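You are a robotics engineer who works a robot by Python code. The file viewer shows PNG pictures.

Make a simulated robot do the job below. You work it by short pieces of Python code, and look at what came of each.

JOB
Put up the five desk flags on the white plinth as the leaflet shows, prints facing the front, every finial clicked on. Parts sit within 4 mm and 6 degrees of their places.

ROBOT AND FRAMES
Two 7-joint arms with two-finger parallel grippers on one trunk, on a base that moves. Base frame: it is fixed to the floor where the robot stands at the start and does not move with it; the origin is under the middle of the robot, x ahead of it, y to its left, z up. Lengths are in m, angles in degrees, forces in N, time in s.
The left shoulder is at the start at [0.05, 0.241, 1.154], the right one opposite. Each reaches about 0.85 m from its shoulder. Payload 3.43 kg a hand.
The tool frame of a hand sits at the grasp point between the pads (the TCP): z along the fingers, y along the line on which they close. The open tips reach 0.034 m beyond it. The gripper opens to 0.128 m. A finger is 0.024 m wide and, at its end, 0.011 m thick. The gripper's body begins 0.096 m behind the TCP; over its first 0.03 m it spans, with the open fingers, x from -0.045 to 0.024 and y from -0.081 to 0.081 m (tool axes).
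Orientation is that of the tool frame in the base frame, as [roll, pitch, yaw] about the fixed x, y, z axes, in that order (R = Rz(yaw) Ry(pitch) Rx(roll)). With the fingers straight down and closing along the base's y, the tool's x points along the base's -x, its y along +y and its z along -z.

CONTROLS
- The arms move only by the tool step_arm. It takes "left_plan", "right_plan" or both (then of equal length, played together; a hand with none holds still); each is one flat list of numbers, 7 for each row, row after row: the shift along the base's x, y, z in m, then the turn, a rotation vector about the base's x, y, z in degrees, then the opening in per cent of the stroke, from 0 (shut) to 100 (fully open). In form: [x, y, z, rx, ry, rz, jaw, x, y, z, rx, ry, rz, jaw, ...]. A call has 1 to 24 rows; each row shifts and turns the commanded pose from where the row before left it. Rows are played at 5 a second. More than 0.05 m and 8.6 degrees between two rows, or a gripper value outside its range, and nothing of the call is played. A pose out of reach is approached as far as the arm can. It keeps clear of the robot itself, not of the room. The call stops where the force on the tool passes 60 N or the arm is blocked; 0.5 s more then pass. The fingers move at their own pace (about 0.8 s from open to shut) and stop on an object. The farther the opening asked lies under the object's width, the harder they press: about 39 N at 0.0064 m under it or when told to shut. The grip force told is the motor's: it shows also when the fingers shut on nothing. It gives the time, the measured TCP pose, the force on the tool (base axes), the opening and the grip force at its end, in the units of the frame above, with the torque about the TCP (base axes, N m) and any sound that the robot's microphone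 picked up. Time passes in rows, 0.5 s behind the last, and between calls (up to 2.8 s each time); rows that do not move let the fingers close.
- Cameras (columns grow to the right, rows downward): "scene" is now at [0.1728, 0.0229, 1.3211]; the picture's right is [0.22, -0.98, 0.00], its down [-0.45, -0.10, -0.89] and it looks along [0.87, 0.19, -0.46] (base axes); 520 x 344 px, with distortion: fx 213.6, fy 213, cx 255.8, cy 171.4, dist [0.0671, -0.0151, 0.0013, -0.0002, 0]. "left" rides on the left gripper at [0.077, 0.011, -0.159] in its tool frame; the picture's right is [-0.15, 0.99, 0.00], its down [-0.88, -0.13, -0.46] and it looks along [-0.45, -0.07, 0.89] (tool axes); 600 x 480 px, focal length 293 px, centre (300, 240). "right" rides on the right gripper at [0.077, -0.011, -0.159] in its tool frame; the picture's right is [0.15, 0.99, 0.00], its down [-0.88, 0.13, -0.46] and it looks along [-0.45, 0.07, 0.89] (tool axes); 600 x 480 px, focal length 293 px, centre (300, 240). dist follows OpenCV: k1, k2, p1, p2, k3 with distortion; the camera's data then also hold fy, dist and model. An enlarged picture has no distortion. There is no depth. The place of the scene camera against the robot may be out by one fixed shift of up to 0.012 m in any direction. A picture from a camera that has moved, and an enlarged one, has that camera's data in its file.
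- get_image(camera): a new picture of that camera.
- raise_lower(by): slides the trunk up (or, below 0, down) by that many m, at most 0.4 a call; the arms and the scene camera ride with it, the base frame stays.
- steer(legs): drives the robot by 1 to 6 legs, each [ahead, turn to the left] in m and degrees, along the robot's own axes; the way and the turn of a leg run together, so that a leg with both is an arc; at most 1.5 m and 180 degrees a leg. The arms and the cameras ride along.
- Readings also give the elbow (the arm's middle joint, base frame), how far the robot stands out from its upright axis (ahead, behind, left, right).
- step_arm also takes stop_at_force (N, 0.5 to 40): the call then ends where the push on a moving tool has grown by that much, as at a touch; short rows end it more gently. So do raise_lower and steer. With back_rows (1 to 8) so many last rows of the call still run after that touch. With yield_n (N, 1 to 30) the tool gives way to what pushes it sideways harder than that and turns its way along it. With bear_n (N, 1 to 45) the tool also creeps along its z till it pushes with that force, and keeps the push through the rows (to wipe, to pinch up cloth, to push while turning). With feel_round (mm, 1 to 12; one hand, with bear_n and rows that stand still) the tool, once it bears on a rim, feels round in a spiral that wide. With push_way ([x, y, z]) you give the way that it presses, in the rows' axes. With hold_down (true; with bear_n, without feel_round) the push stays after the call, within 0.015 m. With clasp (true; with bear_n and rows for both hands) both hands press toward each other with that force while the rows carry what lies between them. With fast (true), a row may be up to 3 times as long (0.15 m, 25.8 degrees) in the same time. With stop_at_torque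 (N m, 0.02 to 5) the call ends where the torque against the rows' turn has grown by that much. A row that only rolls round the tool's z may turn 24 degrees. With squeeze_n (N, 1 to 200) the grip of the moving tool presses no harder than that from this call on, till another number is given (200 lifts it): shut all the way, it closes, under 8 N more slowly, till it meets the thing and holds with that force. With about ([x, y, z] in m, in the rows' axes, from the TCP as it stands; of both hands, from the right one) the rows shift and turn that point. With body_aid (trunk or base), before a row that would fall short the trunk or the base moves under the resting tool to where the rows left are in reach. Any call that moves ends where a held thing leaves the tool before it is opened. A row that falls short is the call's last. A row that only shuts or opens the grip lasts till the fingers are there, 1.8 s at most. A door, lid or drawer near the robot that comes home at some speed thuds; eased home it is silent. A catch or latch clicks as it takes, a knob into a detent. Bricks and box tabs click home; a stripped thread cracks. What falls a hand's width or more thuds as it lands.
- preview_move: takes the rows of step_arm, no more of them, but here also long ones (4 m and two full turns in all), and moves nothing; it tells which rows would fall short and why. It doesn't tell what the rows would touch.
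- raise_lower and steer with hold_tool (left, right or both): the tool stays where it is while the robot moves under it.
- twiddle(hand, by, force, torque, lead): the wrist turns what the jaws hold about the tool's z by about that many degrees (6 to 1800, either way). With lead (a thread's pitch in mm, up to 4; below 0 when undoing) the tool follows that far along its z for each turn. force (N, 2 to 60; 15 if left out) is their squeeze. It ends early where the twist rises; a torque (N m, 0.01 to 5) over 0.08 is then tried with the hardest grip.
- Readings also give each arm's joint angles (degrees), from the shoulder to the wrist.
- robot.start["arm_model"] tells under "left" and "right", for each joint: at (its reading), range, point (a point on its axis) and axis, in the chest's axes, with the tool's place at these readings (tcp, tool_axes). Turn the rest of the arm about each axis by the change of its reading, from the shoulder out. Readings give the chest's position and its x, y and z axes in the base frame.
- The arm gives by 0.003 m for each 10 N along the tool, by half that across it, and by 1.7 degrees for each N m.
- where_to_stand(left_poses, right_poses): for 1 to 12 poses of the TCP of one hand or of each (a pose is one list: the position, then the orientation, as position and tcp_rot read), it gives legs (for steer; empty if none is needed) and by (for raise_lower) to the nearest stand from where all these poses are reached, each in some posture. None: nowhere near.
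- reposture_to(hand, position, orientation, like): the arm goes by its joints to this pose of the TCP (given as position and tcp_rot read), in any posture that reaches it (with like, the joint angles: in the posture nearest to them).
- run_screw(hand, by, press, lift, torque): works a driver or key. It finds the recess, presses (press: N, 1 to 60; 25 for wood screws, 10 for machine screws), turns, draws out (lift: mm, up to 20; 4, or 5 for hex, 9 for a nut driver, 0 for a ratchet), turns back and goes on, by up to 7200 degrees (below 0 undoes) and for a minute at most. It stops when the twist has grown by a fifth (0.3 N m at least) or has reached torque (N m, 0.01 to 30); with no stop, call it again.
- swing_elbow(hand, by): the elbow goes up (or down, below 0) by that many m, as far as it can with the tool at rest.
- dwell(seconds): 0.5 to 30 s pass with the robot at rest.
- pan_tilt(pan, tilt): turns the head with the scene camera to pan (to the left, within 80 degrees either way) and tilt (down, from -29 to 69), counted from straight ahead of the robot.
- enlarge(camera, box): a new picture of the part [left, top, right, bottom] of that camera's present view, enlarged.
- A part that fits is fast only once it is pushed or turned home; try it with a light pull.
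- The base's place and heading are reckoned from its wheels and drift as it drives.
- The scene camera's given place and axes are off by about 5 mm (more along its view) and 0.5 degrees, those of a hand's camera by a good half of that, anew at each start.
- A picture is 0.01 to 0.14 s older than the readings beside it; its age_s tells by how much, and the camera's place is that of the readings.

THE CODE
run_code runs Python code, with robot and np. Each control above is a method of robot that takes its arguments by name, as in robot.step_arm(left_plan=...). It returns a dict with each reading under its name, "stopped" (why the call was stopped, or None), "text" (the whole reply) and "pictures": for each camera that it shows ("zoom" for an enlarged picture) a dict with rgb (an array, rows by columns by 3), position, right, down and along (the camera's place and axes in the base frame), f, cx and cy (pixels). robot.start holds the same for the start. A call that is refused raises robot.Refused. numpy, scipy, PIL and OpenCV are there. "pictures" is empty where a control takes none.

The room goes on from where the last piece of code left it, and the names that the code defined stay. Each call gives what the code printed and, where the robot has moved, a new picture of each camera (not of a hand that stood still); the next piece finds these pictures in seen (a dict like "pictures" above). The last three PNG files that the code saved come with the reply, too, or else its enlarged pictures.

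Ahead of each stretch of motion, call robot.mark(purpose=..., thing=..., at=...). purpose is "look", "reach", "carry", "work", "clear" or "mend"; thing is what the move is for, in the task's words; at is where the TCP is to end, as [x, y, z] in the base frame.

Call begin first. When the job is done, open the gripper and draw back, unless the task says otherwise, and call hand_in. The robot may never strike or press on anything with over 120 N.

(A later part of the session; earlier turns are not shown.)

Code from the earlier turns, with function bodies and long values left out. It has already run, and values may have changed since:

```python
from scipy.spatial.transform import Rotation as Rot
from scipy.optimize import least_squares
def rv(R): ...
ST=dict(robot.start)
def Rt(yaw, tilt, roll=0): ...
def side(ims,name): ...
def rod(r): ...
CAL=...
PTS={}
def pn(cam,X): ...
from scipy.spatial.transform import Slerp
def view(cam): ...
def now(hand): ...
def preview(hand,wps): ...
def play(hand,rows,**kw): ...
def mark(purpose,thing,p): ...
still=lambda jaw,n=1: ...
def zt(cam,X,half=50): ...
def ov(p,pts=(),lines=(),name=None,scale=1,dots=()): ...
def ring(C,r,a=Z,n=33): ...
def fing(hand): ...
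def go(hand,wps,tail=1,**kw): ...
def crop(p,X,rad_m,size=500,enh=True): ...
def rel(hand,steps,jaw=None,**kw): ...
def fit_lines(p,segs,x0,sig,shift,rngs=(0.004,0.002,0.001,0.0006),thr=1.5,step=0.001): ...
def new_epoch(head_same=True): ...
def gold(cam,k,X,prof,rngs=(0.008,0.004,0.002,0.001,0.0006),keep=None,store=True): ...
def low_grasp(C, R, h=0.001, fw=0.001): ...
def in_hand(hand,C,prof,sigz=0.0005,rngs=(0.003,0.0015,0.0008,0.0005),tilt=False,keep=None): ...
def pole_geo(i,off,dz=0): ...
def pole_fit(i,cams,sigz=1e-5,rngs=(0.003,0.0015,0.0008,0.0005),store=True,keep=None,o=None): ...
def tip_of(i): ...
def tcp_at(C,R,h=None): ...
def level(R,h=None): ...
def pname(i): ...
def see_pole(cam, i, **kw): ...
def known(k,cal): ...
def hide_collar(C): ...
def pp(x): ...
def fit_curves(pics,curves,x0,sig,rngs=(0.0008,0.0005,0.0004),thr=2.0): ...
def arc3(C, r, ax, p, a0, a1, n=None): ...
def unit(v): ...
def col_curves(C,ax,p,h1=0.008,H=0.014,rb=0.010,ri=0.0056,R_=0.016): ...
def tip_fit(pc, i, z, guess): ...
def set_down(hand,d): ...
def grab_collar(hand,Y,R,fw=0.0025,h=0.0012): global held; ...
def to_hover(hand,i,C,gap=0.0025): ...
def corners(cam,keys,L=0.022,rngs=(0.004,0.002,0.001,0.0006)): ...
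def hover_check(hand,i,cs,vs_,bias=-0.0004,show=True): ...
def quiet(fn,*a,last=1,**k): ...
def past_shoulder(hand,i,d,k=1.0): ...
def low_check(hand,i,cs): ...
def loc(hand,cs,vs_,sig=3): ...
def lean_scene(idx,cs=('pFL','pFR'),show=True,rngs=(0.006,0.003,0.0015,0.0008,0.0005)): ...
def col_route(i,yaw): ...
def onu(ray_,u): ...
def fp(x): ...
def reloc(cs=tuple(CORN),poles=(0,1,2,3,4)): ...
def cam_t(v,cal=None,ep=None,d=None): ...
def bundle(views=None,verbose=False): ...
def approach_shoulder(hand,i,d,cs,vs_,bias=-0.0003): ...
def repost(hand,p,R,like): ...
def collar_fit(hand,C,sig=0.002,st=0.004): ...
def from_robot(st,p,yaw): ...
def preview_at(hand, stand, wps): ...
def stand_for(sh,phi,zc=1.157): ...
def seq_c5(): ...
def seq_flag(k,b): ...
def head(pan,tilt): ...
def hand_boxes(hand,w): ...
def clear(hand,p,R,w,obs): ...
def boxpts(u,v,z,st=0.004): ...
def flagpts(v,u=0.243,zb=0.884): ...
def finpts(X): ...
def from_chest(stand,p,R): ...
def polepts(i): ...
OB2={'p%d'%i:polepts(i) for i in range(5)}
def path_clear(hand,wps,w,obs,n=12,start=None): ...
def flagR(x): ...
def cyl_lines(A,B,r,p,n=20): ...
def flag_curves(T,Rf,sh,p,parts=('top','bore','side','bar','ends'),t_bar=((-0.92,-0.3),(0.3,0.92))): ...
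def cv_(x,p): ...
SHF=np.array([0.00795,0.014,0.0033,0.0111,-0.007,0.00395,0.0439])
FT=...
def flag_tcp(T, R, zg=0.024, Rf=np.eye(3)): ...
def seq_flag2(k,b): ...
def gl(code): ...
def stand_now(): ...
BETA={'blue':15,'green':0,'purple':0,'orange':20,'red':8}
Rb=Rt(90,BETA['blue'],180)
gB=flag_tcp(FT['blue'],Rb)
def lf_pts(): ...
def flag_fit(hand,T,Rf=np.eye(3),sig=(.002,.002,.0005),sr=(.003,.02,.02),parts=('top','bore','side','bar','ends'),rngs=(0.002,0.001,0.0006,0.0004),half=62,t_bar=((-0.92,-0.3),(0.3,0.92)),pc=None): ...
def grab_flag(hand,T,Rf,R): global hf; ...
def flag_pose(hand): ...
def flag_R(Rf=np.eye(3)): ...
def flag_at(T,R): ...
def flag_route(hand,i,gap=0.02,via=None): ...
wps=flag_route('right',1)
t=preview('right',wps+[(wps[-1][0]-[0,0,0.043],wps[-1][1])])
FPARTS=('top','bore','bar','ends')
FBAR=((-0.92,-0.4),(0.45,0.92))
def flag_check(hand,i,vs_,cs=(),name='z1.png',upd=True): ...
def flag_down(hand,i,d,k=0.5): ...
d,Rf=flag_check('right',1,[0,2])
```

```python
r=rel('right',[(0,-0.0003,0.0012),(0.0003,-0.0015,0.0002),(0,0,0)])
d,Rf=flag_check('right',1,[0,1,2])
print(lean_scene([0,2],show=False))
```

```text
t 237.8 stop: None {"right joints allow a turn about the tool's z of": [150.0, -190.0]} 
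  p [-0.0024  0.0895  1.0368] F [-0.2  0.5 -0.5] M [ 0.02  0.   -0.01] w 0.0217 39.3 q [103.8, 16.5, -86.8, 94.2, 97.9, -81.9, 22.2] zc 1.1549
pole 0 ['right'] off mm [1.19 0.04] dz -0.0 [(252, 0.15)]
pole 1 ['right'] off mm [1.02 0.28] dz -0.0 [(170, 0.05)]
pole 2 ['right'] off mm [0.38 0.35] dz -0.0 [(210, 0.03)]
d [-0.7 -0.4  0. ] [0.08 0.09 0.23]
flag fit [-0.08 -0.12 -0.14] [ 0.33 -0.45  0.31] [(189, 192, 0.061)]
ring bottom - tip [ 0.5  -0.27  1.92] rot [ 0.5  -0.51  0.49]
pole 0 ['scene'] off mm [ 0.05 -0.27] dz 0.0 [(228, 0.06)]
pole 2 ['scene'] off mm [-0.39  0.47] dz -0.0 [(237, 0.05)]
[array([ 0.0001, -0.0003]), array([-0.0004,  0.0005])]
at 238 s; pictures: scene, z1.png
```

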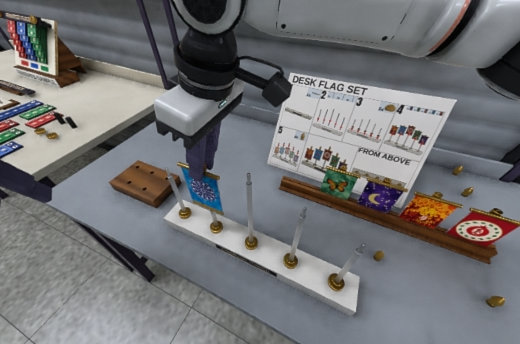

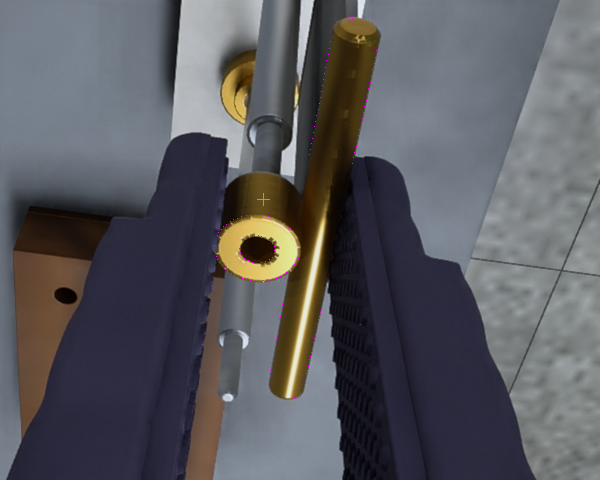

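```python
def flag_in(hand,i,d,c=(0,0)):
    h=max(d[2]-0.001,0.0003)
    rows=[(c[0],c[1],-h),(0,0,-0.0015),(0,0,-0.0025),(0,0,-0.004),(0,0,-0.005),(0,0,-0.005),(0,0,-0.003),(0,0,-0.002),(0,0,-0.0015),(0,0,-0.001),(0,0,0)]
    r=rel(hand,rows,stop_at_force=3);T_,Rf=flag_pose(hand)
    print('ring bottom - shoulder',((T_-0.014*Rf[:,2]-known('V%d'%i,CAL))*1000).round(2));return r
r=flag_in('right',1,d,(-0.0002,0))
d,Rf=flag_check('right',1,[0,2])
```

```text
t 240.6 stop: stopped in row 11 (right hand): the force on the tool changed by as much as was asked; the commanded pose now lies on the row's line, as far along as the tool got {"right joints allow a turn about the tool's z of": [150.0, -190.0], 'stopped in row 11 (right hand)': "the force on the tool changed by as much as was asked; the commanded pose now lies on the row's line, as far along as the tool got"} 
  p [-0.0021  0.0888  1.0117] F [ 0.3  0.2 -0.1] M [ 0.01 -0.01  0.  ] w 0.0217 38.9 q [101.3, 17.0, -88.2, 95.7, 95.4, -79.9, 22.8] zc 1.1549
ring bottom - shoulder [ 1.47 -0.62 -0.06]
pole 0 ['right'] off mm [ 0.18 -0.46] dz -0.0 [(266, 0.06)]
pole 2 ['right'] off mm [-0.13  0.25] dz -0.0 [(232, 0.02)]
d [ 0.  -0.4  0.6] [0.04 0.03 0.08]
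flag fit [-0.07 -0.1  -0.22] [ 0.39 -0.34  0.3 ] [(187, 192, 0.066)]
ring bottom - tip [  1.49  -0.97 -22.66] rot [ 0.46 -0.35  0.42]
at 241 s; pictures: scene, right, z1.png
```

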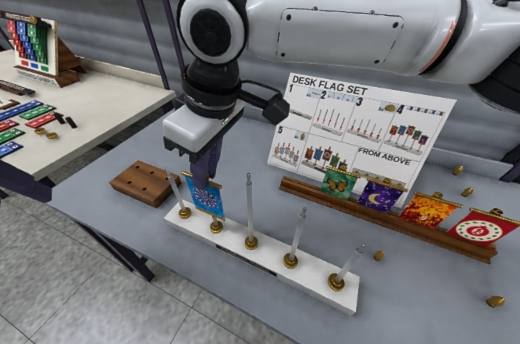

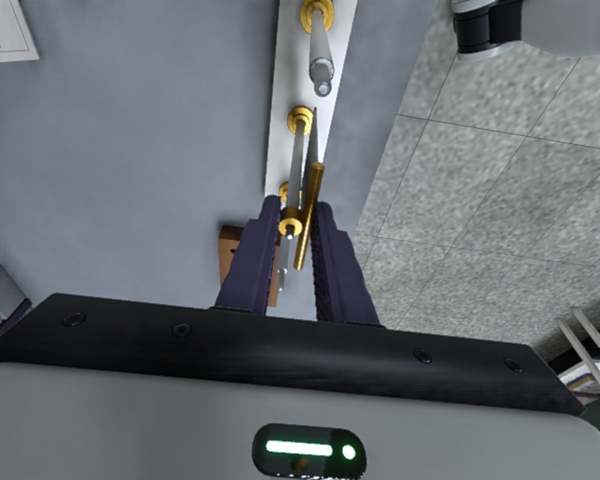

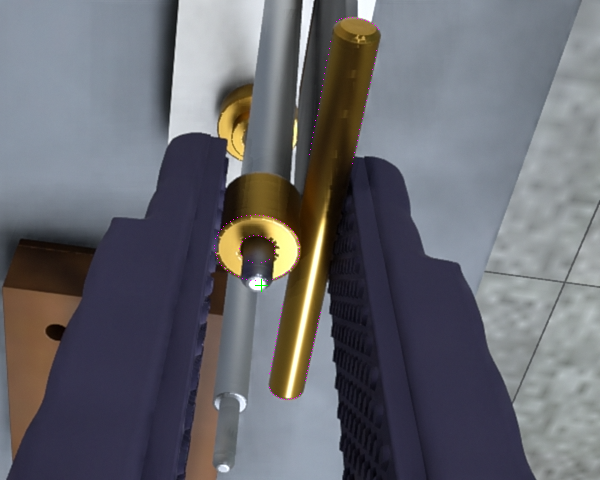

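```python
p,R=now('right');mark('clear','blue flag',p+[0,0,0.07])
T0_,Rf0=flag_pose('right')
r=play('right',still(34,2))
loc('right',[],[0,2])
T_,Rf,pc=flag_fit('right',known('V1',CAL)+[0,0,0.014],np.eye(3),sig=(.004,.004,.0005),sr=(.03,.03,.05),half=85,parts=FPARTS,t_bar=FBAR,rngs=(0.003,0.0015,0.0008,0.0005))
print((T_-known('V1',CAL))*1000)
ov(pc,[tip_of(1)],dots=pc['dots'],name='z1.png')
```

```text
t 241.3 stop: None {'left_mean force': [0.05, 0.43, 0.24], 'right_mean force': [0.31, -0.28, 0.25], "right joints allow a turn about the tool's z of": [150.0, -190.0]} 
  p [-0.002   0.0889  1.0117] F [ 0.5 -0.2  0.1] M [ 0.01  0.02 -0.02] w 0.0435 0.1 q [101.3, 17.0, -88.2, 95.7, 95.4, -79.9, 22.8] zc 1.1549
pole 0 ['right'] off mm [ 0.34 -0.42] dz -0.0 [(264, 0.06)]
pole 2 ['right'] off mm [0.01 0.28] dz -0.0 [(233, 0.02)]
d [-0.1 -0.4  0.6] [0.04 0.03 0.08]
flag fit [-1.04 -0.5   0.32] [ 0.21 -2.71  0.39] [(176, 192, 0.041)]
[-1.0443 -0.5003 14.3166]
at 241 s; pictures: scene, right, z1.png
```

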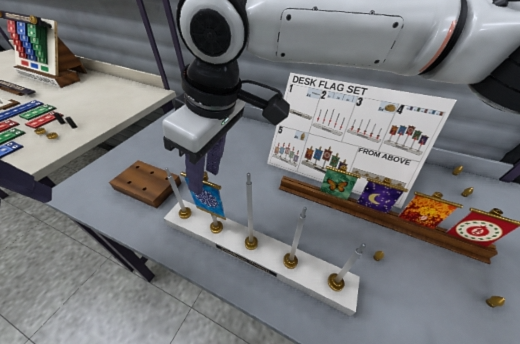

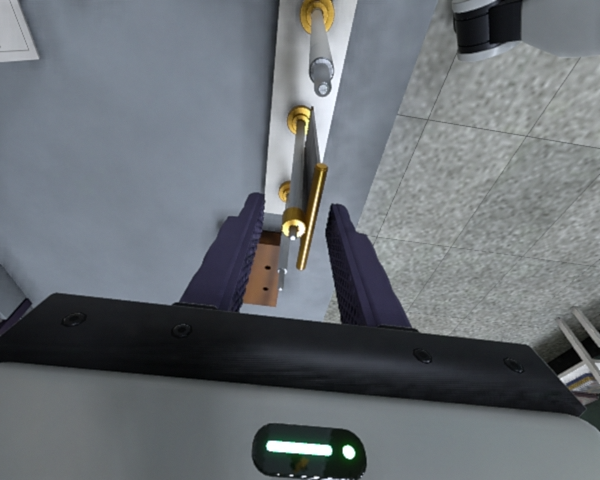

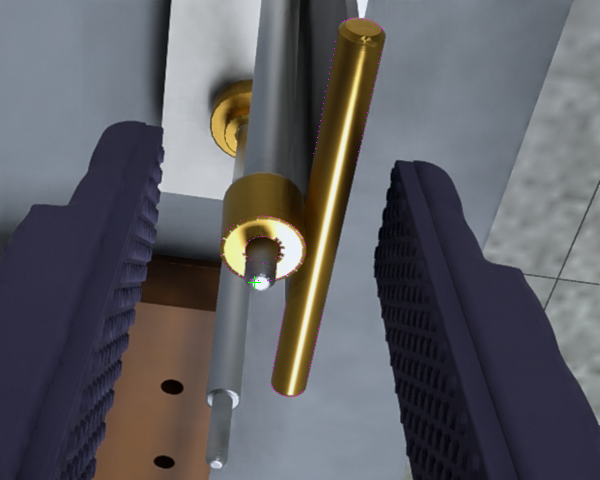

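```python
def hung(i):
    V=known('V%d'%i,CAL);return flagpts(V[1],V[0]-0.011,V[2]+0.007)
OB2.pop('blue');OB2['hung1']=hung(1)
def to_flag(k,mid,jaw=32):
    global Rb,gB
    p,R=now('right');Rb=Rt(90,BETA[k],180);gB=flag_tcp(FT[k],Rb)
    Rm=Slerp([0,1],Rot.from_matrix([R,Rb]))(0.5).as_matrix()
    wps=[(p+[0,0,0.055],R,34)]+[(m,Rm,jaw) for m in mid]+[(gB+[0,0,0.08],Rb),(gB+[0,0,0.03],Rb)]
    t=preview('right',wps+[(gB,Rb)]+seq_flag2(k,BETA[k])[2:]);print(t)
    c=path_clear('right',wps,0.044,{j:OB2[j] for j in OB2 if j!=k});print(c)
    return wps,t.startswith('every')
BETA['green']=5
wps,ok=to_flag('green',[(0.12,0.0,1.07)])
if ok:
    mark('reach','green flag',gB)
    r=go('right',wps,rnd=0.03,tail=2)
    Tb,Rf,pc=flag_fit('right',FT['green'],half=75)
    ov(pc,[Tb],fing('right'),dots=pc['dots'],name='z2.png')
    pc=zt('scene',known('V1',CAL)-[0,0,0.04],43);ov(pc,[tip_of(1)],name='z1.png')
```

```text
every row is in reach
[(0.008, 'hung1', 'tip-1', np.float64(0.0)), (0.032, 'p1', 'tip1', np.float64(0.09)), (0.071, 'p2', 'fin1', np.float64(0.0)), (0.049, 'purple', 'tip1', np.float64(1.0))]
t 244.8 stop: None {'left_mean force': [-0.26, -0.41, 0.25], 'right_mean force': [0.1, 0.29, -0.35], "right joints allow a turn about the tool's z of": [190.0, -140.0]} 
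  p [ 0.2492 -0.1502  0.9355] F [0.6 0.3 0.5] M [ 0.04 -0.01 -0.02] w 0.0406 0.2 q [92.5, 51.4, -91.3, 84.3, 93.2, -86.2, -23.5] zc 1.1572
  rows 17 err mm [-0.9 -0.5 -1.7] deg [-0.09 -0.27 -0.29]
flag fit [-0.03 -1.2   0.75] [-0.1  -1.01  0.11] [(205, 216, 0.08)]
at 245 s; pictures: scene, right, z2.png, z1.png
```

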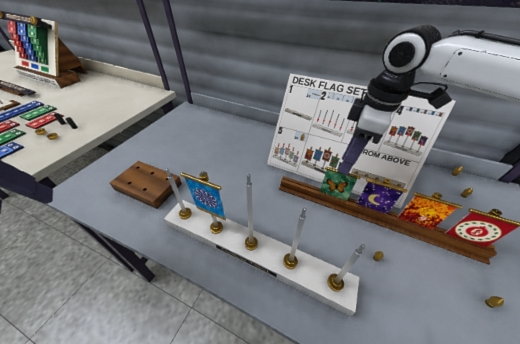

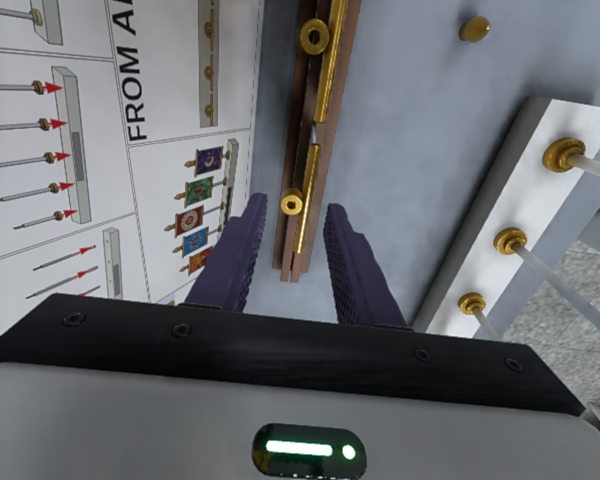

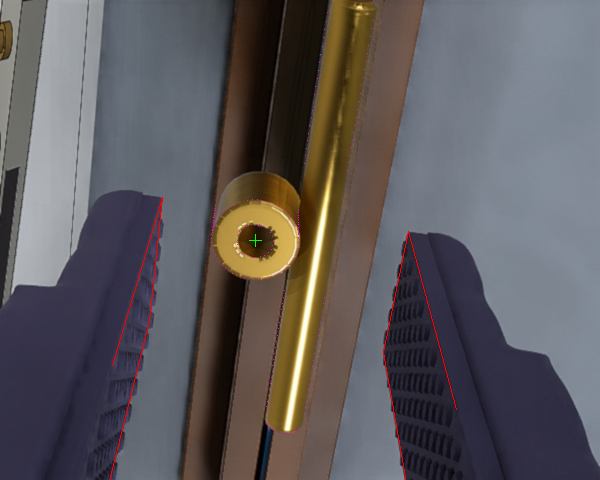

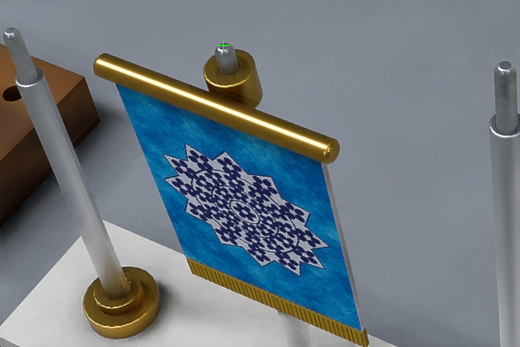

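```python
Tb=Tb+[-0.0003,0.0005,-0.0005]
pc=grab_flag('right',Tb,np.eye(3),Rb)
ov(pc,[],fing('right'),dots=pc['dots'],name='z1.png')
wps=flag_route('right',3)
t=preview('right',wps+[(wps[-1][0]-[0,0,0.043],wps[-1][1])]);print(t)
```

```text
t 246.5 stop: None {"right joints allow a turn about the tool's z of": [190.0, -140.0]} 
  p [ 0.2505 -0.1504  0.9086] F [ 0.   0.1 -0.2] M [-0.01 -0.01 -0.01] w 0.0215 39.4 q [89.5, 51.4, -91.7, 84.1, 91.6, -83.2, -23.7] zc 1.1572
grasp err [ 0.8 -0.   1.2]
flag fit [0.96 0.05 0.66] [ 0.03 -0.62 -0.28] [(191, 192, 0.082)]
[-0.0007 -0.0037  0.0176] [ 0.0262 -0.6201 -0.2756]
every row is in reach
at 247 s; pictures: scene, right, z1.png
```

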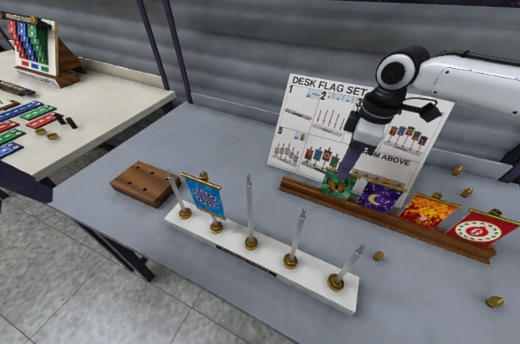

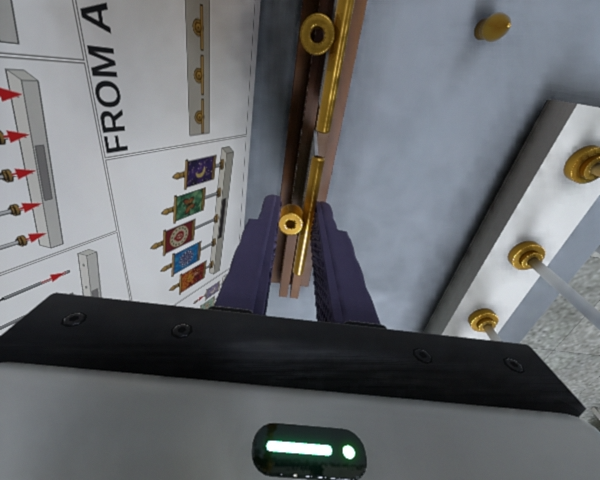

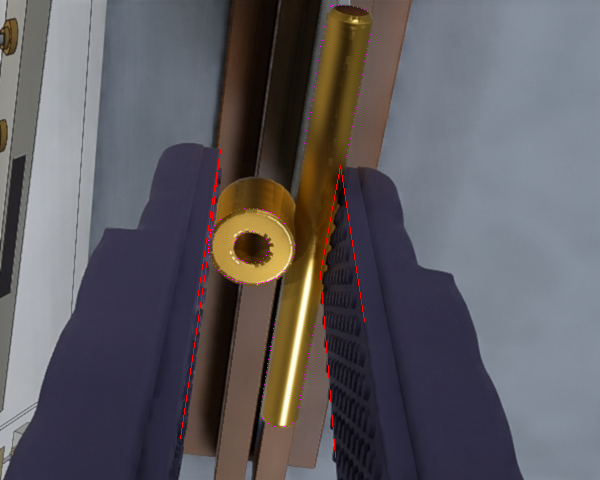

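```python
wps=flag_route('right',3,gap=0.007)
mark('carry','green flag',wps[-1][0]-[0,0,0.03])
r=go('right',wps,tail=2,vmax=0.035,vend=0.003)
d,Rf=flag_check('right',3,[2,3,4])
```

```text
t 250.6 stop: None {'left_mean force': [0.07, -0.63, 0.37], 'right_mean force': [-0.31, -0.39, -0.15], "right joints allow a turn about the tool's z of": [180.0, -200.0]} 
  p [-0.0026 -0.0995  1.0423] F [-0.6 -0.7  0. ] M [-0.01  0.01  0.01] w 0.0215 38.3 q [111.9, 42.9, -89.1, 122.2, 110.5, -89.8, 23.6] zc 1.1553
  rows 20 err mm [ 1.   0.9 -0. ] deg [0.15 0.24 0.17]
pole 2 ['right'] off mm [  1.7  -20.61] dz 0.0 [(101, 0.06)]
pole 3 ['right'] off mm [ 0.79 -0.36] dz -0.0 [(146, 0.05)]
pole 4 ['right'] off mm [ 0.77 -0.45] dz -0.0 [(138, 0.12)]
d [ -0.5 -11.8  13.5] [ 6.44  0.01 -0.04]
flag fit [-0.11  0.14  0.21] [-0.22  0.12  0.16] [(184, 192, 0.05)]
ring bottom - tip [ 0.24 -7.3  21.1 ] rot [6.37 0.37 0.29]
at 251 s; pictures: scene, right, z1.png
```

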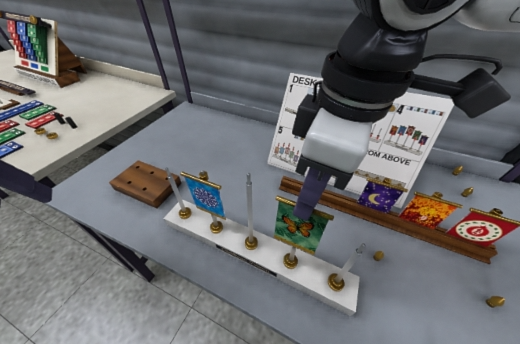

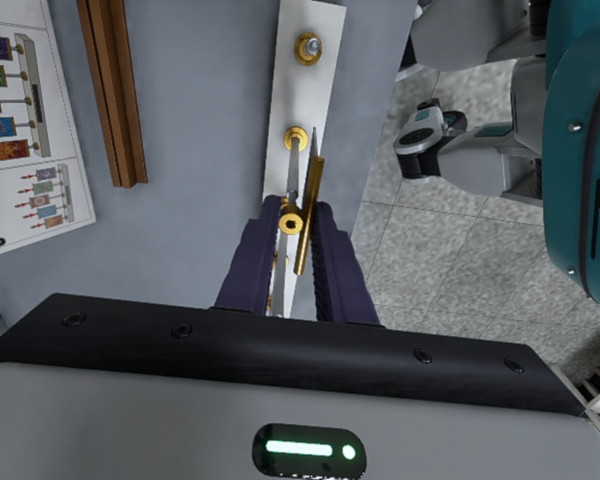

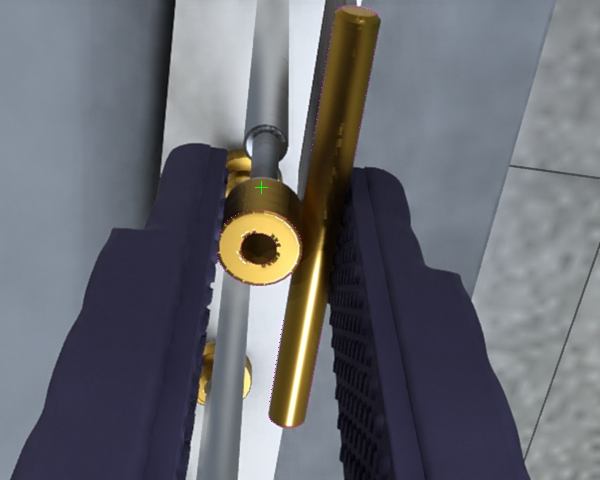

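```python
d,Rf=flag_check('right',3,[3,4],cs=['pBR','pFR'])
S,pics_=pole_fit(3,['right'],store=False)
ov(crop(pics_[0],known('V3',CAL),0.02,400,False),[known('V3',CAL)],[ring(known('V3',CAL),0.005)],dots=pics_[0]['dots'],name='z2.png')
```

```text
right pBR [0.58 0.  ] (16, 38, 0.02) False
right pFR [ 0.52 -0.52] (38, 38, 0.02) True
pole 3 ['right'] off mm [ 0.78 -0.34] dz -0.0 [(147, 0.05)]
pole 4 ['right'] off mm [ 0.77 -0.45] dz -0.0 [(136, 0.12)]
d [-0.9  0.4 -0.2] [ 0.01 -0.07 -0.01]
flag fit [-0.11  0.15  0.19] [-0.23  0.17  0.14] [(185, 192, 0.049)]
ring bottom - tip [-0.07  1.48  6.92] rot [-0.07  0.34  0.3 ]
pole 3 ['right'] off mm [-0.02 -0.  ] dz -0.0 [(143, 0.05)]
at 251 s; pictures: z1.png, z2.png
```

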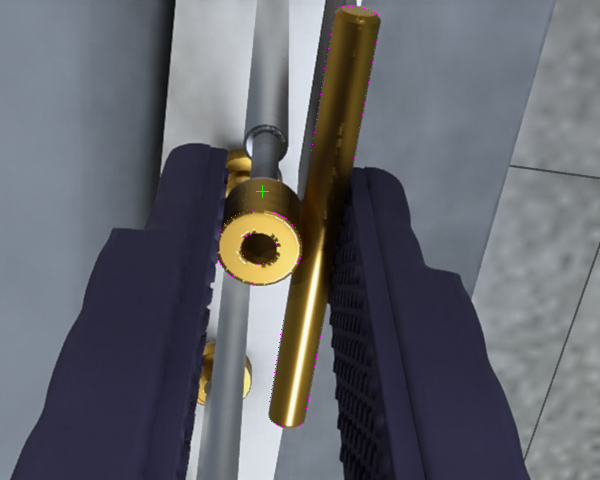

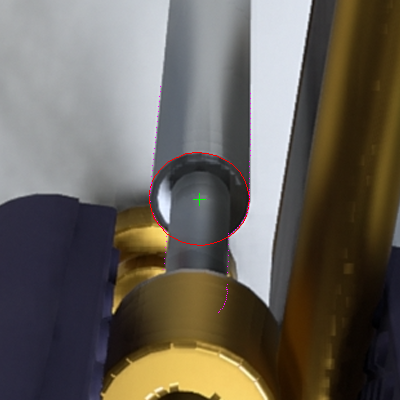

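```python
def flag_near(hand,i,d,vs_,cs,k=0.85):
    h=max(d[2]-0.002,0)
    r=rel(hand,[(-d[0]*k*.6,-d[1]*k*.6,-h*.5),(-d[0]*k*.4,-d[1]*k*.4,-h*.5),(0,0,0)])
    return quiet(flag_check,hand,i,vs_,cs,last=3)
d,Rf=flag_near('right',3,d,[3,4],['pFR'])
if np.linalg.norm(d[:2])<0.0009:
    r=flag_in('right',3,d,-d[:2]*0.4)
    d,Rf=quiet(flag_check,'right',3,[4],['pFR'],last=3)
```

```text
t 251.5 stop: None {"right joints allow a turn about the tool's z of": [180.0, -200.0]} 
  p [-0.0029 -0.1009  1.0367] F [-0.1 -0.2 -0.6] M [-0.01  0.    0.01] w 0.0215 38.9 q [111.3, 43.3, -89.4, 122.9, 109.8, -89.3, 23.7] zc 1.1552
d [ 0.9 -0.7  3.4] [0.43 0.78 1.23]
flag fit [-0.13  0.19  0.15] [-0.22  0.09  0.14] [(186, 192, 0.038)]
ring bottom - tip [ 0.82 -0.66  4.83] rot [0.39 1.18 1.59]
at 252 s; pictures: scene, right, z1.png
```

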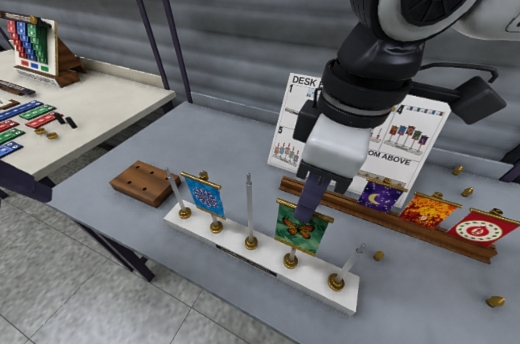

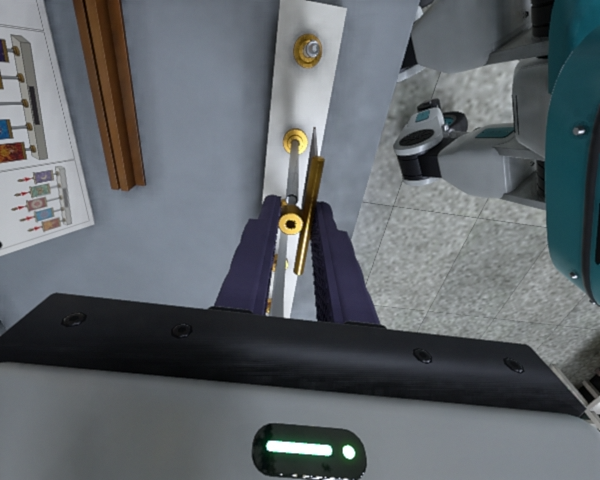

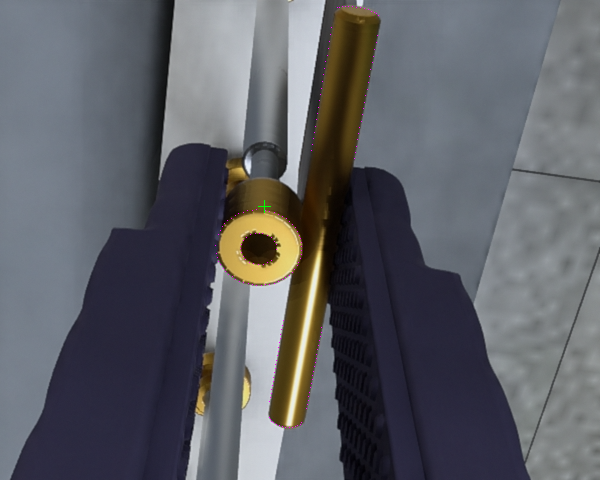

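```python
def shoulder_fit(hand,i,rngs=(0.0015,0.0008,0.0005,0.0004),z=0.0):
    V=known('V%d'%i,CAL)+[0,0,z];H=known('h%d'%i,CAL);pc=zt(hand,V,50)
    def cv2_(x,p):
        S=V+[x[0],x[1],0];a=unit(S-H)
        return [arc3(S-0.0004*a,0.005,a,p,-100,100,40)]+cyl_lines(S-0.002*a,S-0.04*a,0.005,p,20)+cyl_lines(S+0.002*a,S+0.008*a,0.003,p,8)
    x,info=fit_curves([pc],cv2_,[0,0],[.003,.003],rngs=rngs);print('shoulder',(x*1000).round(2),info)
    return V+[x[0],x[1],0],pc
def anchor(v,sig=3):
    ks=[k for k in v['obs'] if known(k,CAL) is not None or k in PTS]
    if not ks: return
    def f(d):
        c=cam_t(v,d=d);e=np.concatenate([(pn(c,known(k,CAL) if known(k,CAL) is not None else PTS[k])-v['obs'][k])/0.0004 for k in ks])
        return np.concatenate([d[:3]/(0.0003*sig),d[3:]/np.radians(0.03*sig),np.sign(e)*np.sqrt(4*np.log1p(e*e))])
    v['d']=least_squares(f,np.zeros(6),x_scale=0.001).x
def flag_check(hand,i,vs_,cs=(),name='z1.png'):
    v=view(hand);v['obs'].clear();v['d']=np.zeros(6)
    loc(hand,list(cs),[j for j in vs_ if j!=i]);T_,Rf=flag_pose(hand)
    S,ps=shoulder_fit(hand,i);H=known('h%d'%i,CAL);tp=S+0.023*unit(S-H)
    T_,Rf,pc=flag_fit(hand,T_,Rf,sig=(.0004,.0004,.0003),sr=(.006,.006,.006),half=85,parts=FPARTS,t_bar=FBAR,rngs=(0.001,0.0006,0.0004))
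    d=T_-0.014*Rf[:,2]-tp;print('ring bottom - tip',(d*1000).round(2),'rot',np.degrees(rv(Rf)).round(2))
    side([ov(pc,[tp],dots=pc['dots']),ov(crop(ps,S,0.015,480,False),[S],dots=ps['dots'])],name);return d,Rf
d,Rf=flag_check('right',3,[4],cs=['pFR'])
```

```text
right pFR [ 0.03 -0.19] (38, 38, 0.03) True
pole 4 ['right'] off mm [-1.87  0.05] dz -0.0 [(116, 0.16)]
d [ 0.3 -0.5 -0.4] [ 0.14  0.06 -0.05]
shoulder [ 0.53 -0.49] [(95, 96, 0.039)]
flag fit [-0.12  0.2   0.14] [-0.22  0.1   0.14] [(185, 192, 0.035)]
ring bottom - tip [ 0.04 -0.22  1.1 ] rot [0.1  0.46 0.31]
at 252 s; pictures: z1.png
```

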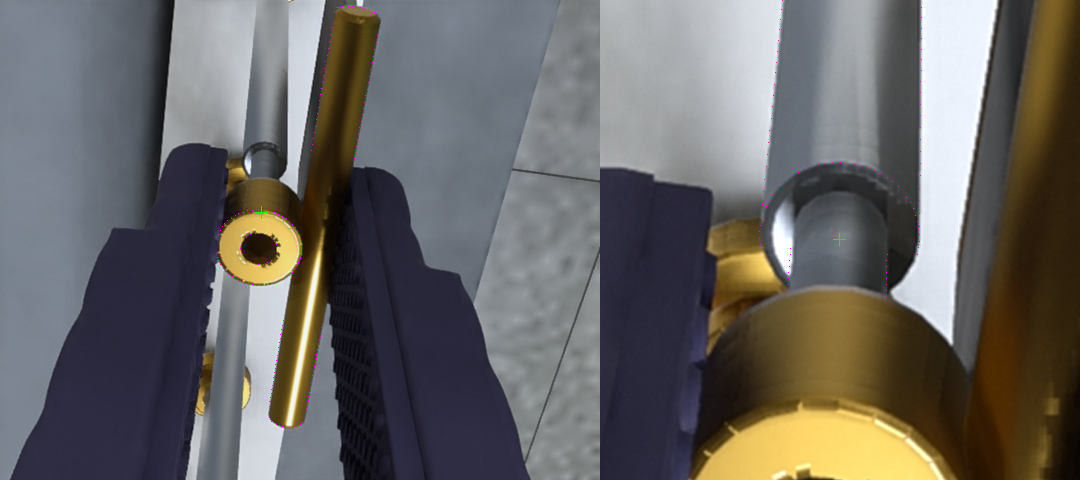

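```python
r=flag_in('right',3,d,(0,0))
d,Rf=quiet(flag_check,'right',3,[],['pFR'],last=1)
```

```text
t 254.4 stop: stopped in row 11 (right hand): the force on the tool changed by as much as was asked; the commanded pose now lies on the row's line, as far along as the tool got {"right joints allow a turn about the tool's z of": [150.0, -200.0], 'stopped in row 11 (right hand)': "the force on the tool changed by as much as was asked; the commanded pose now lies on the row's line, as far along as the tool got"} 
  p [-0.0034 -0.1004  1.0127] F [ 0.3 -0.1  0.6] M [-0.01 -0.02  0.01] w 0.0215 39.1 q [108.6, 43.6, -91.0, 124.7, 106.1, -87.1, 24.6] zc 1.1552
ring bottom - shoulder [0.08 0.12 0.39]
d [-0.5 -0.6  0.1] [-0.03  0.02 -0.01]
ring bottom - tip [ -0.28   2.59 -22.35] rot [0.03 0.36 0.32]
at 254 s; pictures: scene, right, z1.png
```

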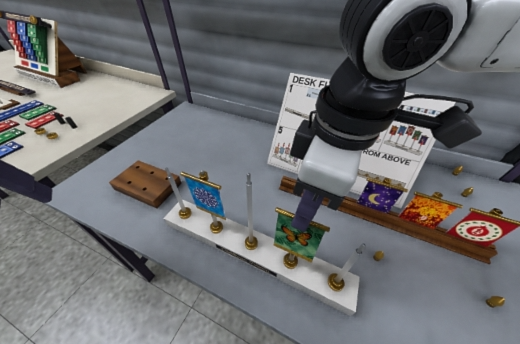

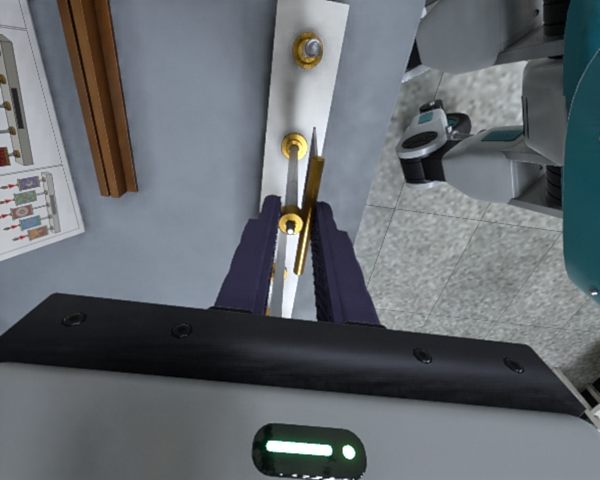

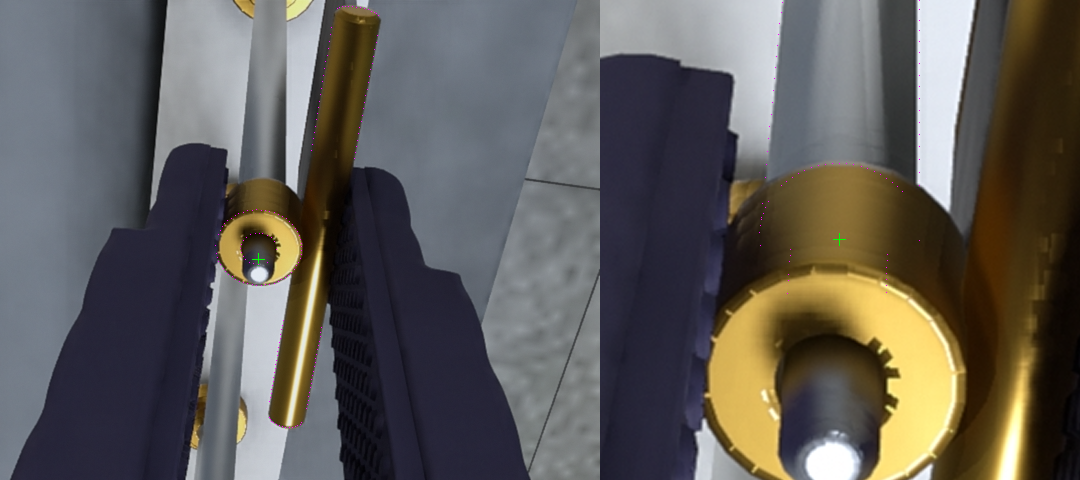

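```python
OB2.pop('green');OB2['hung3']=hung(3)
BETA['purple']=0
wps,ok=to_flag('purple',[(0.12,-0.19,1.05)])
if ok:
    p,R=now('right');mark('clear','green flag',p+[0,0,0.055])
    r=play('right',still(34,1))
    mark('reach','purple flag',gB)
    r=go('right',wps,rnd=0.03,tail=2)
    Tb,Rf,pc=flag_fit('right',FT['purple'],half=85,parts=FPARTS)
    ov(pc,[Tb],fing('right'),dots=pc['dots'],name='z2.png')
    pc=zt('scene',known('V3',CAL)-[0,0,0.04],55);ov(pc,[tip_of(3)],name='z1.png')
```

```text
every row is in reach
[(0.006, 'hung3', 'tip-1', np.float64(0.0)), (0.028, 'p3', 'tip1', np.float64(0.18)), (0.08, 'orange', 'tip1', np.float64(1.0)), (0.049, 'orange', 'tip1', np.float64(1.0))]
t 255.2 stop: None {'left_mean force': [-0.19, -0.16, 0.15], 'right_mean force': [0.05, 0.2, 0.15], "right joints allow a turn about the tool's z of": [150.0, -200.0]} 
  p [-0.0033 -0.1004  1.0128] F [-0.2  0.1  0. ] M [-0.04 -0.02  0.  ] w 0.0435 0.0 q [108.6, 43.6, -91.0, 124.7, 106.1, -87.1, 24.6] zc 1.1553
t 258.3 stop: None {'left_mean force': [0.0, -0.12, 0.29], 'right_mean force': [0.2, 0.53, -0.75], "right joints allow a turn about the tool's z of": [200.0, -140.0]} 
  p [ 0.2497 -0.2489  0.9353] F [0.1 0.4 0.8] M [ 0.01  0.01 -0.01] w 0.0406 0.0 q [96.8, 63.8, -96.3, 91.3, 92.8, -89.8, -29.4] zc 1.1554
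  rows 15 err mm [-0.4  0.7 -2. ] deg [-0.15 -0.14  0.11]
flag fit [ 0.1  -0.76  1.08] [-0.11 -1.32  0.15] [(184, 192, 0.06)]
at 258 s; pictures: scene, right, z2.png, z1.png
```

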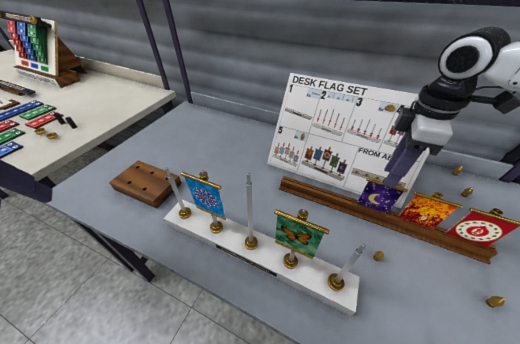

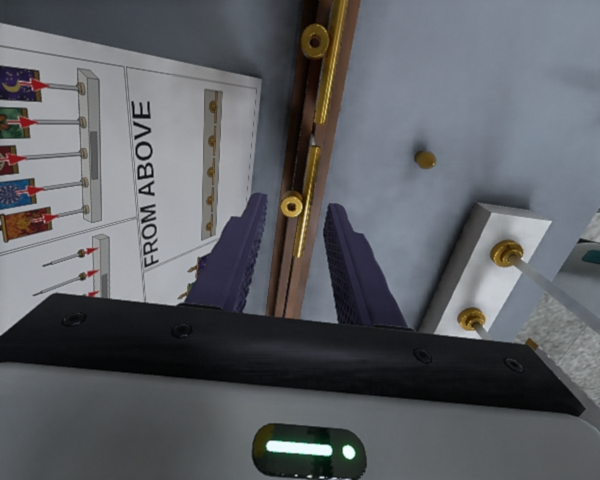

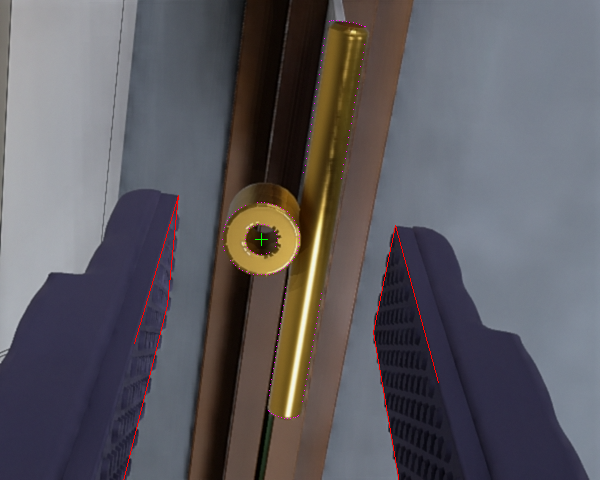

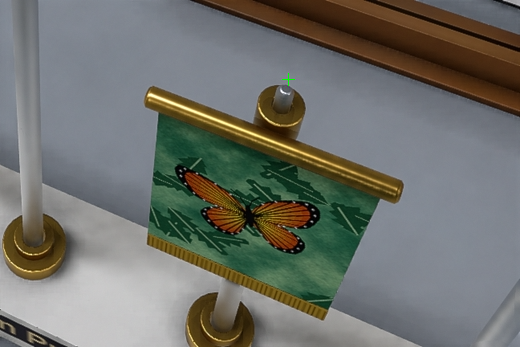

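```python
def hung_fit(cam,i,T0=None,show=None,rngs=(0.005,0.003,0.0015,0.0008,0.0005),extra=()):
    V=known('V%d'%i,CAL);T0=V+[0,0,0.0143] if T0 is None else T0
    pc=zt(cam,V+[-0.008,0,0],50 if cam=='scene' else 85)
    def cv2_(x,p):
        T_=T0+x[:3];Rf=rod(x[3:6]);ax=Rf[:,2]
        return flag_curves(T_,Rf,SHF,p,('bar','ends'))+[arc3(T_-0.0002*ax,SHF[0],ax,p,-140,140,40)]+cyl_lines(T_-0.001*ax,T_-0.006*ax,SHF[0],p,8)
    x,info=fit_curves([pc]+list(extra),cv2_,[0,0,0,0,-0.045,0],[.005,.005,.0003,.01,.015,.05],rngs=rngs)
    T_=T0+x[:3];print(cam,'flag',i,'ring top off',((T_-V-[0,0,0.014])*1000).round(2),'rot',np.degrees(x[3:]).round(2),info)
    return T_,rod(x[3:]),pc
lean_scene([0,2,4],show=False)
ims=[]
for i in(1,3):
    T_,Rf,pc=hung_fit('scene',i);ims.append(ov(crop(pc,T_,0.055,600,False),[tip_of(i)],dots=pc['dots']))
side(ims,'z1.png')
```

```text
pole 0 ['scene'] off mm [ 0.03 -0.25] dz 0.0 [(228, 0.07)]
pole 2 ['scene'] off mm [-0.39  0.47] dz -0.0 [(234, 0.07)]
pole 4 ['scene'] off mm [-0.22 -0.03] dz -0.0 [(226, 0.04)]
scene flag 1 ring top off [-0.76 -0.56  0.13] rot [ 0.92 -2.96 -4.93] [(132, 164, 0.189)]
scene flag 3 ring top off [-4.51 -0.19  0.11] rot [ 0.26 -3.96  0.3 ] [(164, 164, 0.055)]
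at 258 s; pictures: z1.png
```

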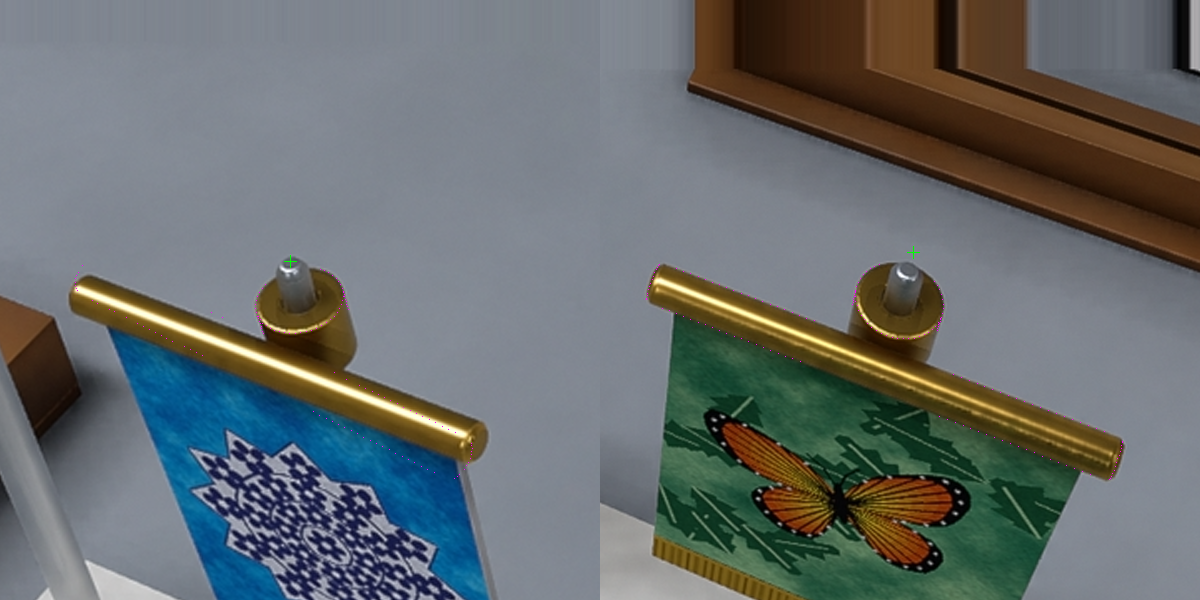

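```python
pc=grab_flag('right',Tb+[-0.0002,0.0004,-0.001],np.eye(3),Rb)
ov(pc,[],fing('right'),dots=pc['dots'],name='z2.png')
wps=flag_route('right',4,gap=0.007)
t=preview('right',wps+[(wps[-1][0]-[0,0,0.031],wps[-1][1])]);print(t)
if t.startswith('every') and abs(ST['right_grip_width']-0.0216)<0.0006:
    mark('carry','purple flag',wps[-1][0]-[0,0,0.03])
    r=go('right',wps,tail=2,vmax=0.035,vend=0.003)
    d,Rf=flag_check('right',4,[],cs=['pFR','pBR'])
```

```text
t 260.0 stop: None {"right joints allow a turn about the tool's z of": [200.0, -140.0]} 
  p [ 0.2506 -0.2493  0.9102] F [ 0.8 -0.4 -0.3] M [ 0.03 -0.01  0.  ] w 0.0216 38.4 q [93.9, 63.8, -96.9, 91.2, 91.4, -86.6, -29.4] zc 1.1554
grasp err [0.6 0.6 2.8]
flag fit [ 0.82 -0.13  0.86] [ 0.   -0.4  -0.05] [(190, 192, 0.077)]
[ 0.0007 -0.0037  0.0189] [ 0.0011 -0.3991 -0.0463]
every row is in reach
t 264.1 stop: None {'left_mean force': [-0.01, -0.11, 0.32], 'right_mean force': [-0.52, 0.35, -0.4], "right joints allow a turn about the tool's z of": [150.0, -190.0]} 
  p [-0.0031 -0.1975  1.0074] F [-0.4  0.2 -0.5] M [-0.03  0.02  0.02] w 0.0215 38.9 q [110.6, 59.3, -91.4, 136.2, 109.4, -93.6, 20.8] zc 1.1564
  rows 20 err mm [ 0.6 -1.9 -1.4] deg [ 0.09  0.13 -0.1 ]
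right pFR [ 0.19 -0.68] (38, 38, 0.01) True
right pBR [ 0.22 -0.76] (38, 38, 0.03) True
d [-0.2  0.6 -0.1] [0.02 0.   0.04]
shoulder [-0.15  0.45] [(90, 96, 0.061)]
flag fit [-0.1   0.21 -0.17] [-0.33  0.41  0.12] [(185, 192, 0.091)]
ring bottom - tip [ 0.25 -1.63  5.31] rot [-0.21  0.55  0.06]
at 264 s; pictures: scene, right, z2.png, z1.png
```

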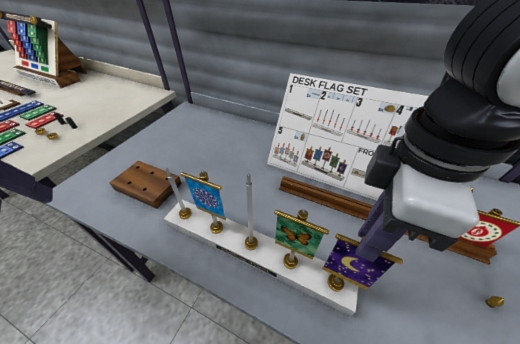

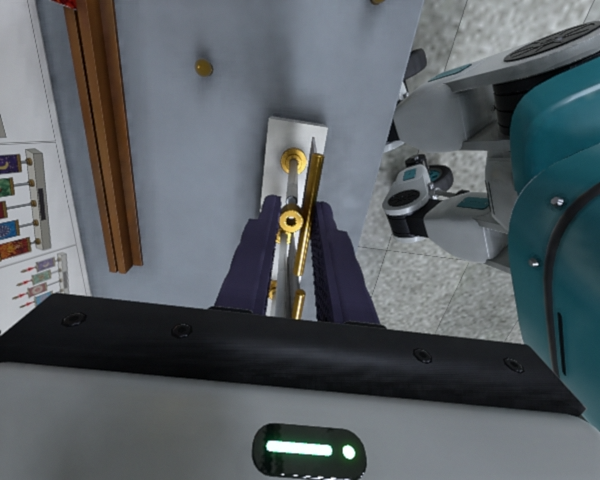

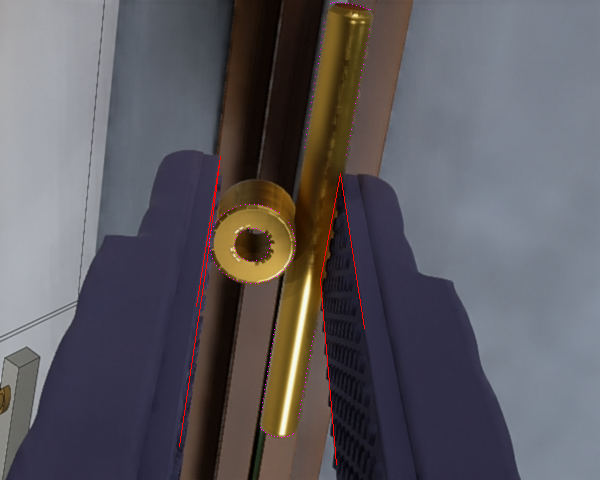

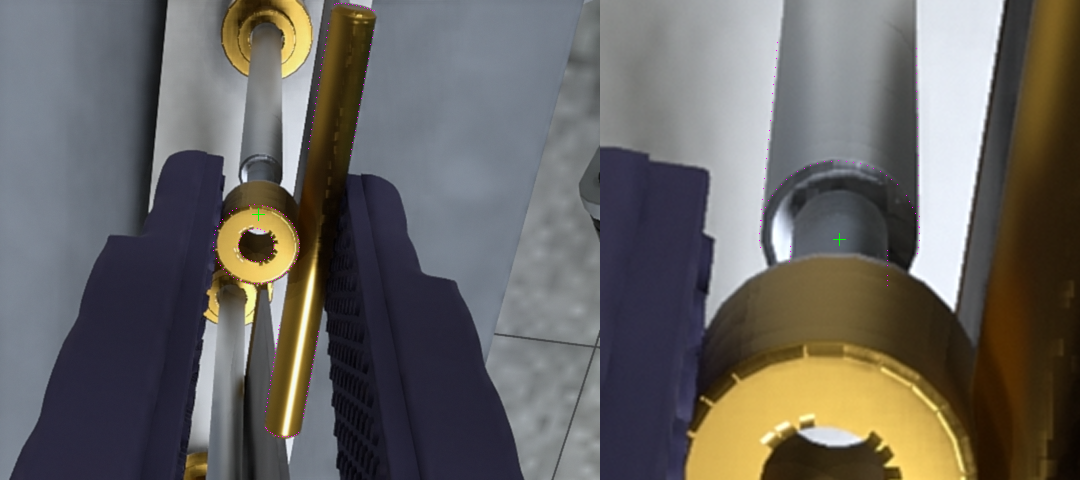

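```python
d,Rf=flag_near('right',4,d,[],['pFR','pBR'],k=0.7)
if np.linalg.norm(d[:2])<0.0009:
    r=flag_in('right',4,d,-d[:2]*0.4)
    pc=zt('right',tip_of(4),70);ov(pc,[tip_of(4)],name='z2.png')
```

```text
t 264.8 stop: None {"right joints allow a turn about the tool's z of": [150.0, -190.0]} 
  p [-0.0039 -0.1965  1.0052] F [-0.3 -0.  -0.3] M [-0.01 -0.03 -0.02] w 0.0215 39.6 q [110.3, 59.2, -91.5, 136.5, 108.9, -93.2, 21.1] zc 1.1564
d [-0.6 -0.6  0.7] [-0.03  0.02  0.02]
shoulder [-0.24  0.37] [(88, 96, 0.041)]
flag fit [-0.12  0.24 -0.15] [-0.18  0.2   0.09] [(183, 192, 0.076)]
ring bottom - tip [-0.79 -1.58  3.9 ] rot [0.08 0.26 0.03]
at 265 s; pictures: scene, z1.png
```

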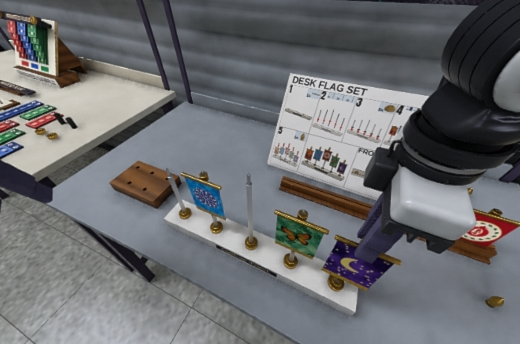

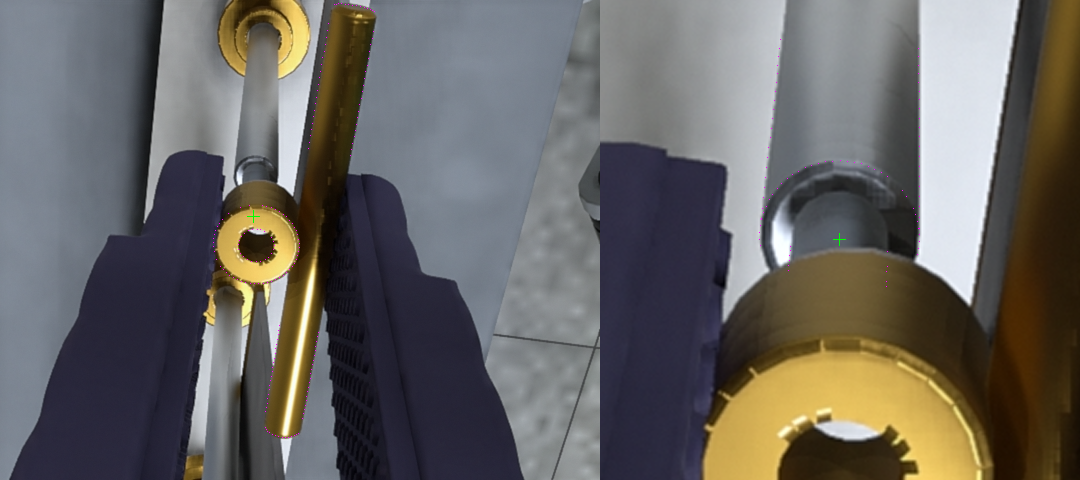

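```python
d,Rf=flag_near('right',4,d,[],['pFR','pBR'],k=0.8)
if np.linalg.norm(d[:2])<0.0009:
    r=flag_in('right',4,d,-d[:2]*0.4)
    pc=zt('right',tip_of(4),70);ov(pc,[tip_of(4)],name='z2.png')
```

```text
t 265.5 stop: None {"right joints allow a turn about the tool's z of": [150.0, -190.0]} 
  p [-0.0043 -0.1959  1.0029] F [-0.1  0.3 -0.5] M [-0.01 -0.02  0.01] w 0.0215 38.8 q [110.0, 59.0, -91.7, 136.6, 108.5, -93.0, 21.3] zc 1.1564
d [-0.5  0.3 -0.4] [0.01 0.02 0.02]
shoulder [-0.4   0.28] [(88, 96, 0.045)]
flag fit [-0.1   0.19 -0.05] [-0.21  0.28  0.07] [(182, 192, 0.075)]
ring bottom - tip [-0.91 -0.09  0.62] rot [-0.02  0.32  0.04]
at 266 s; pictures: scene, z1.png
```

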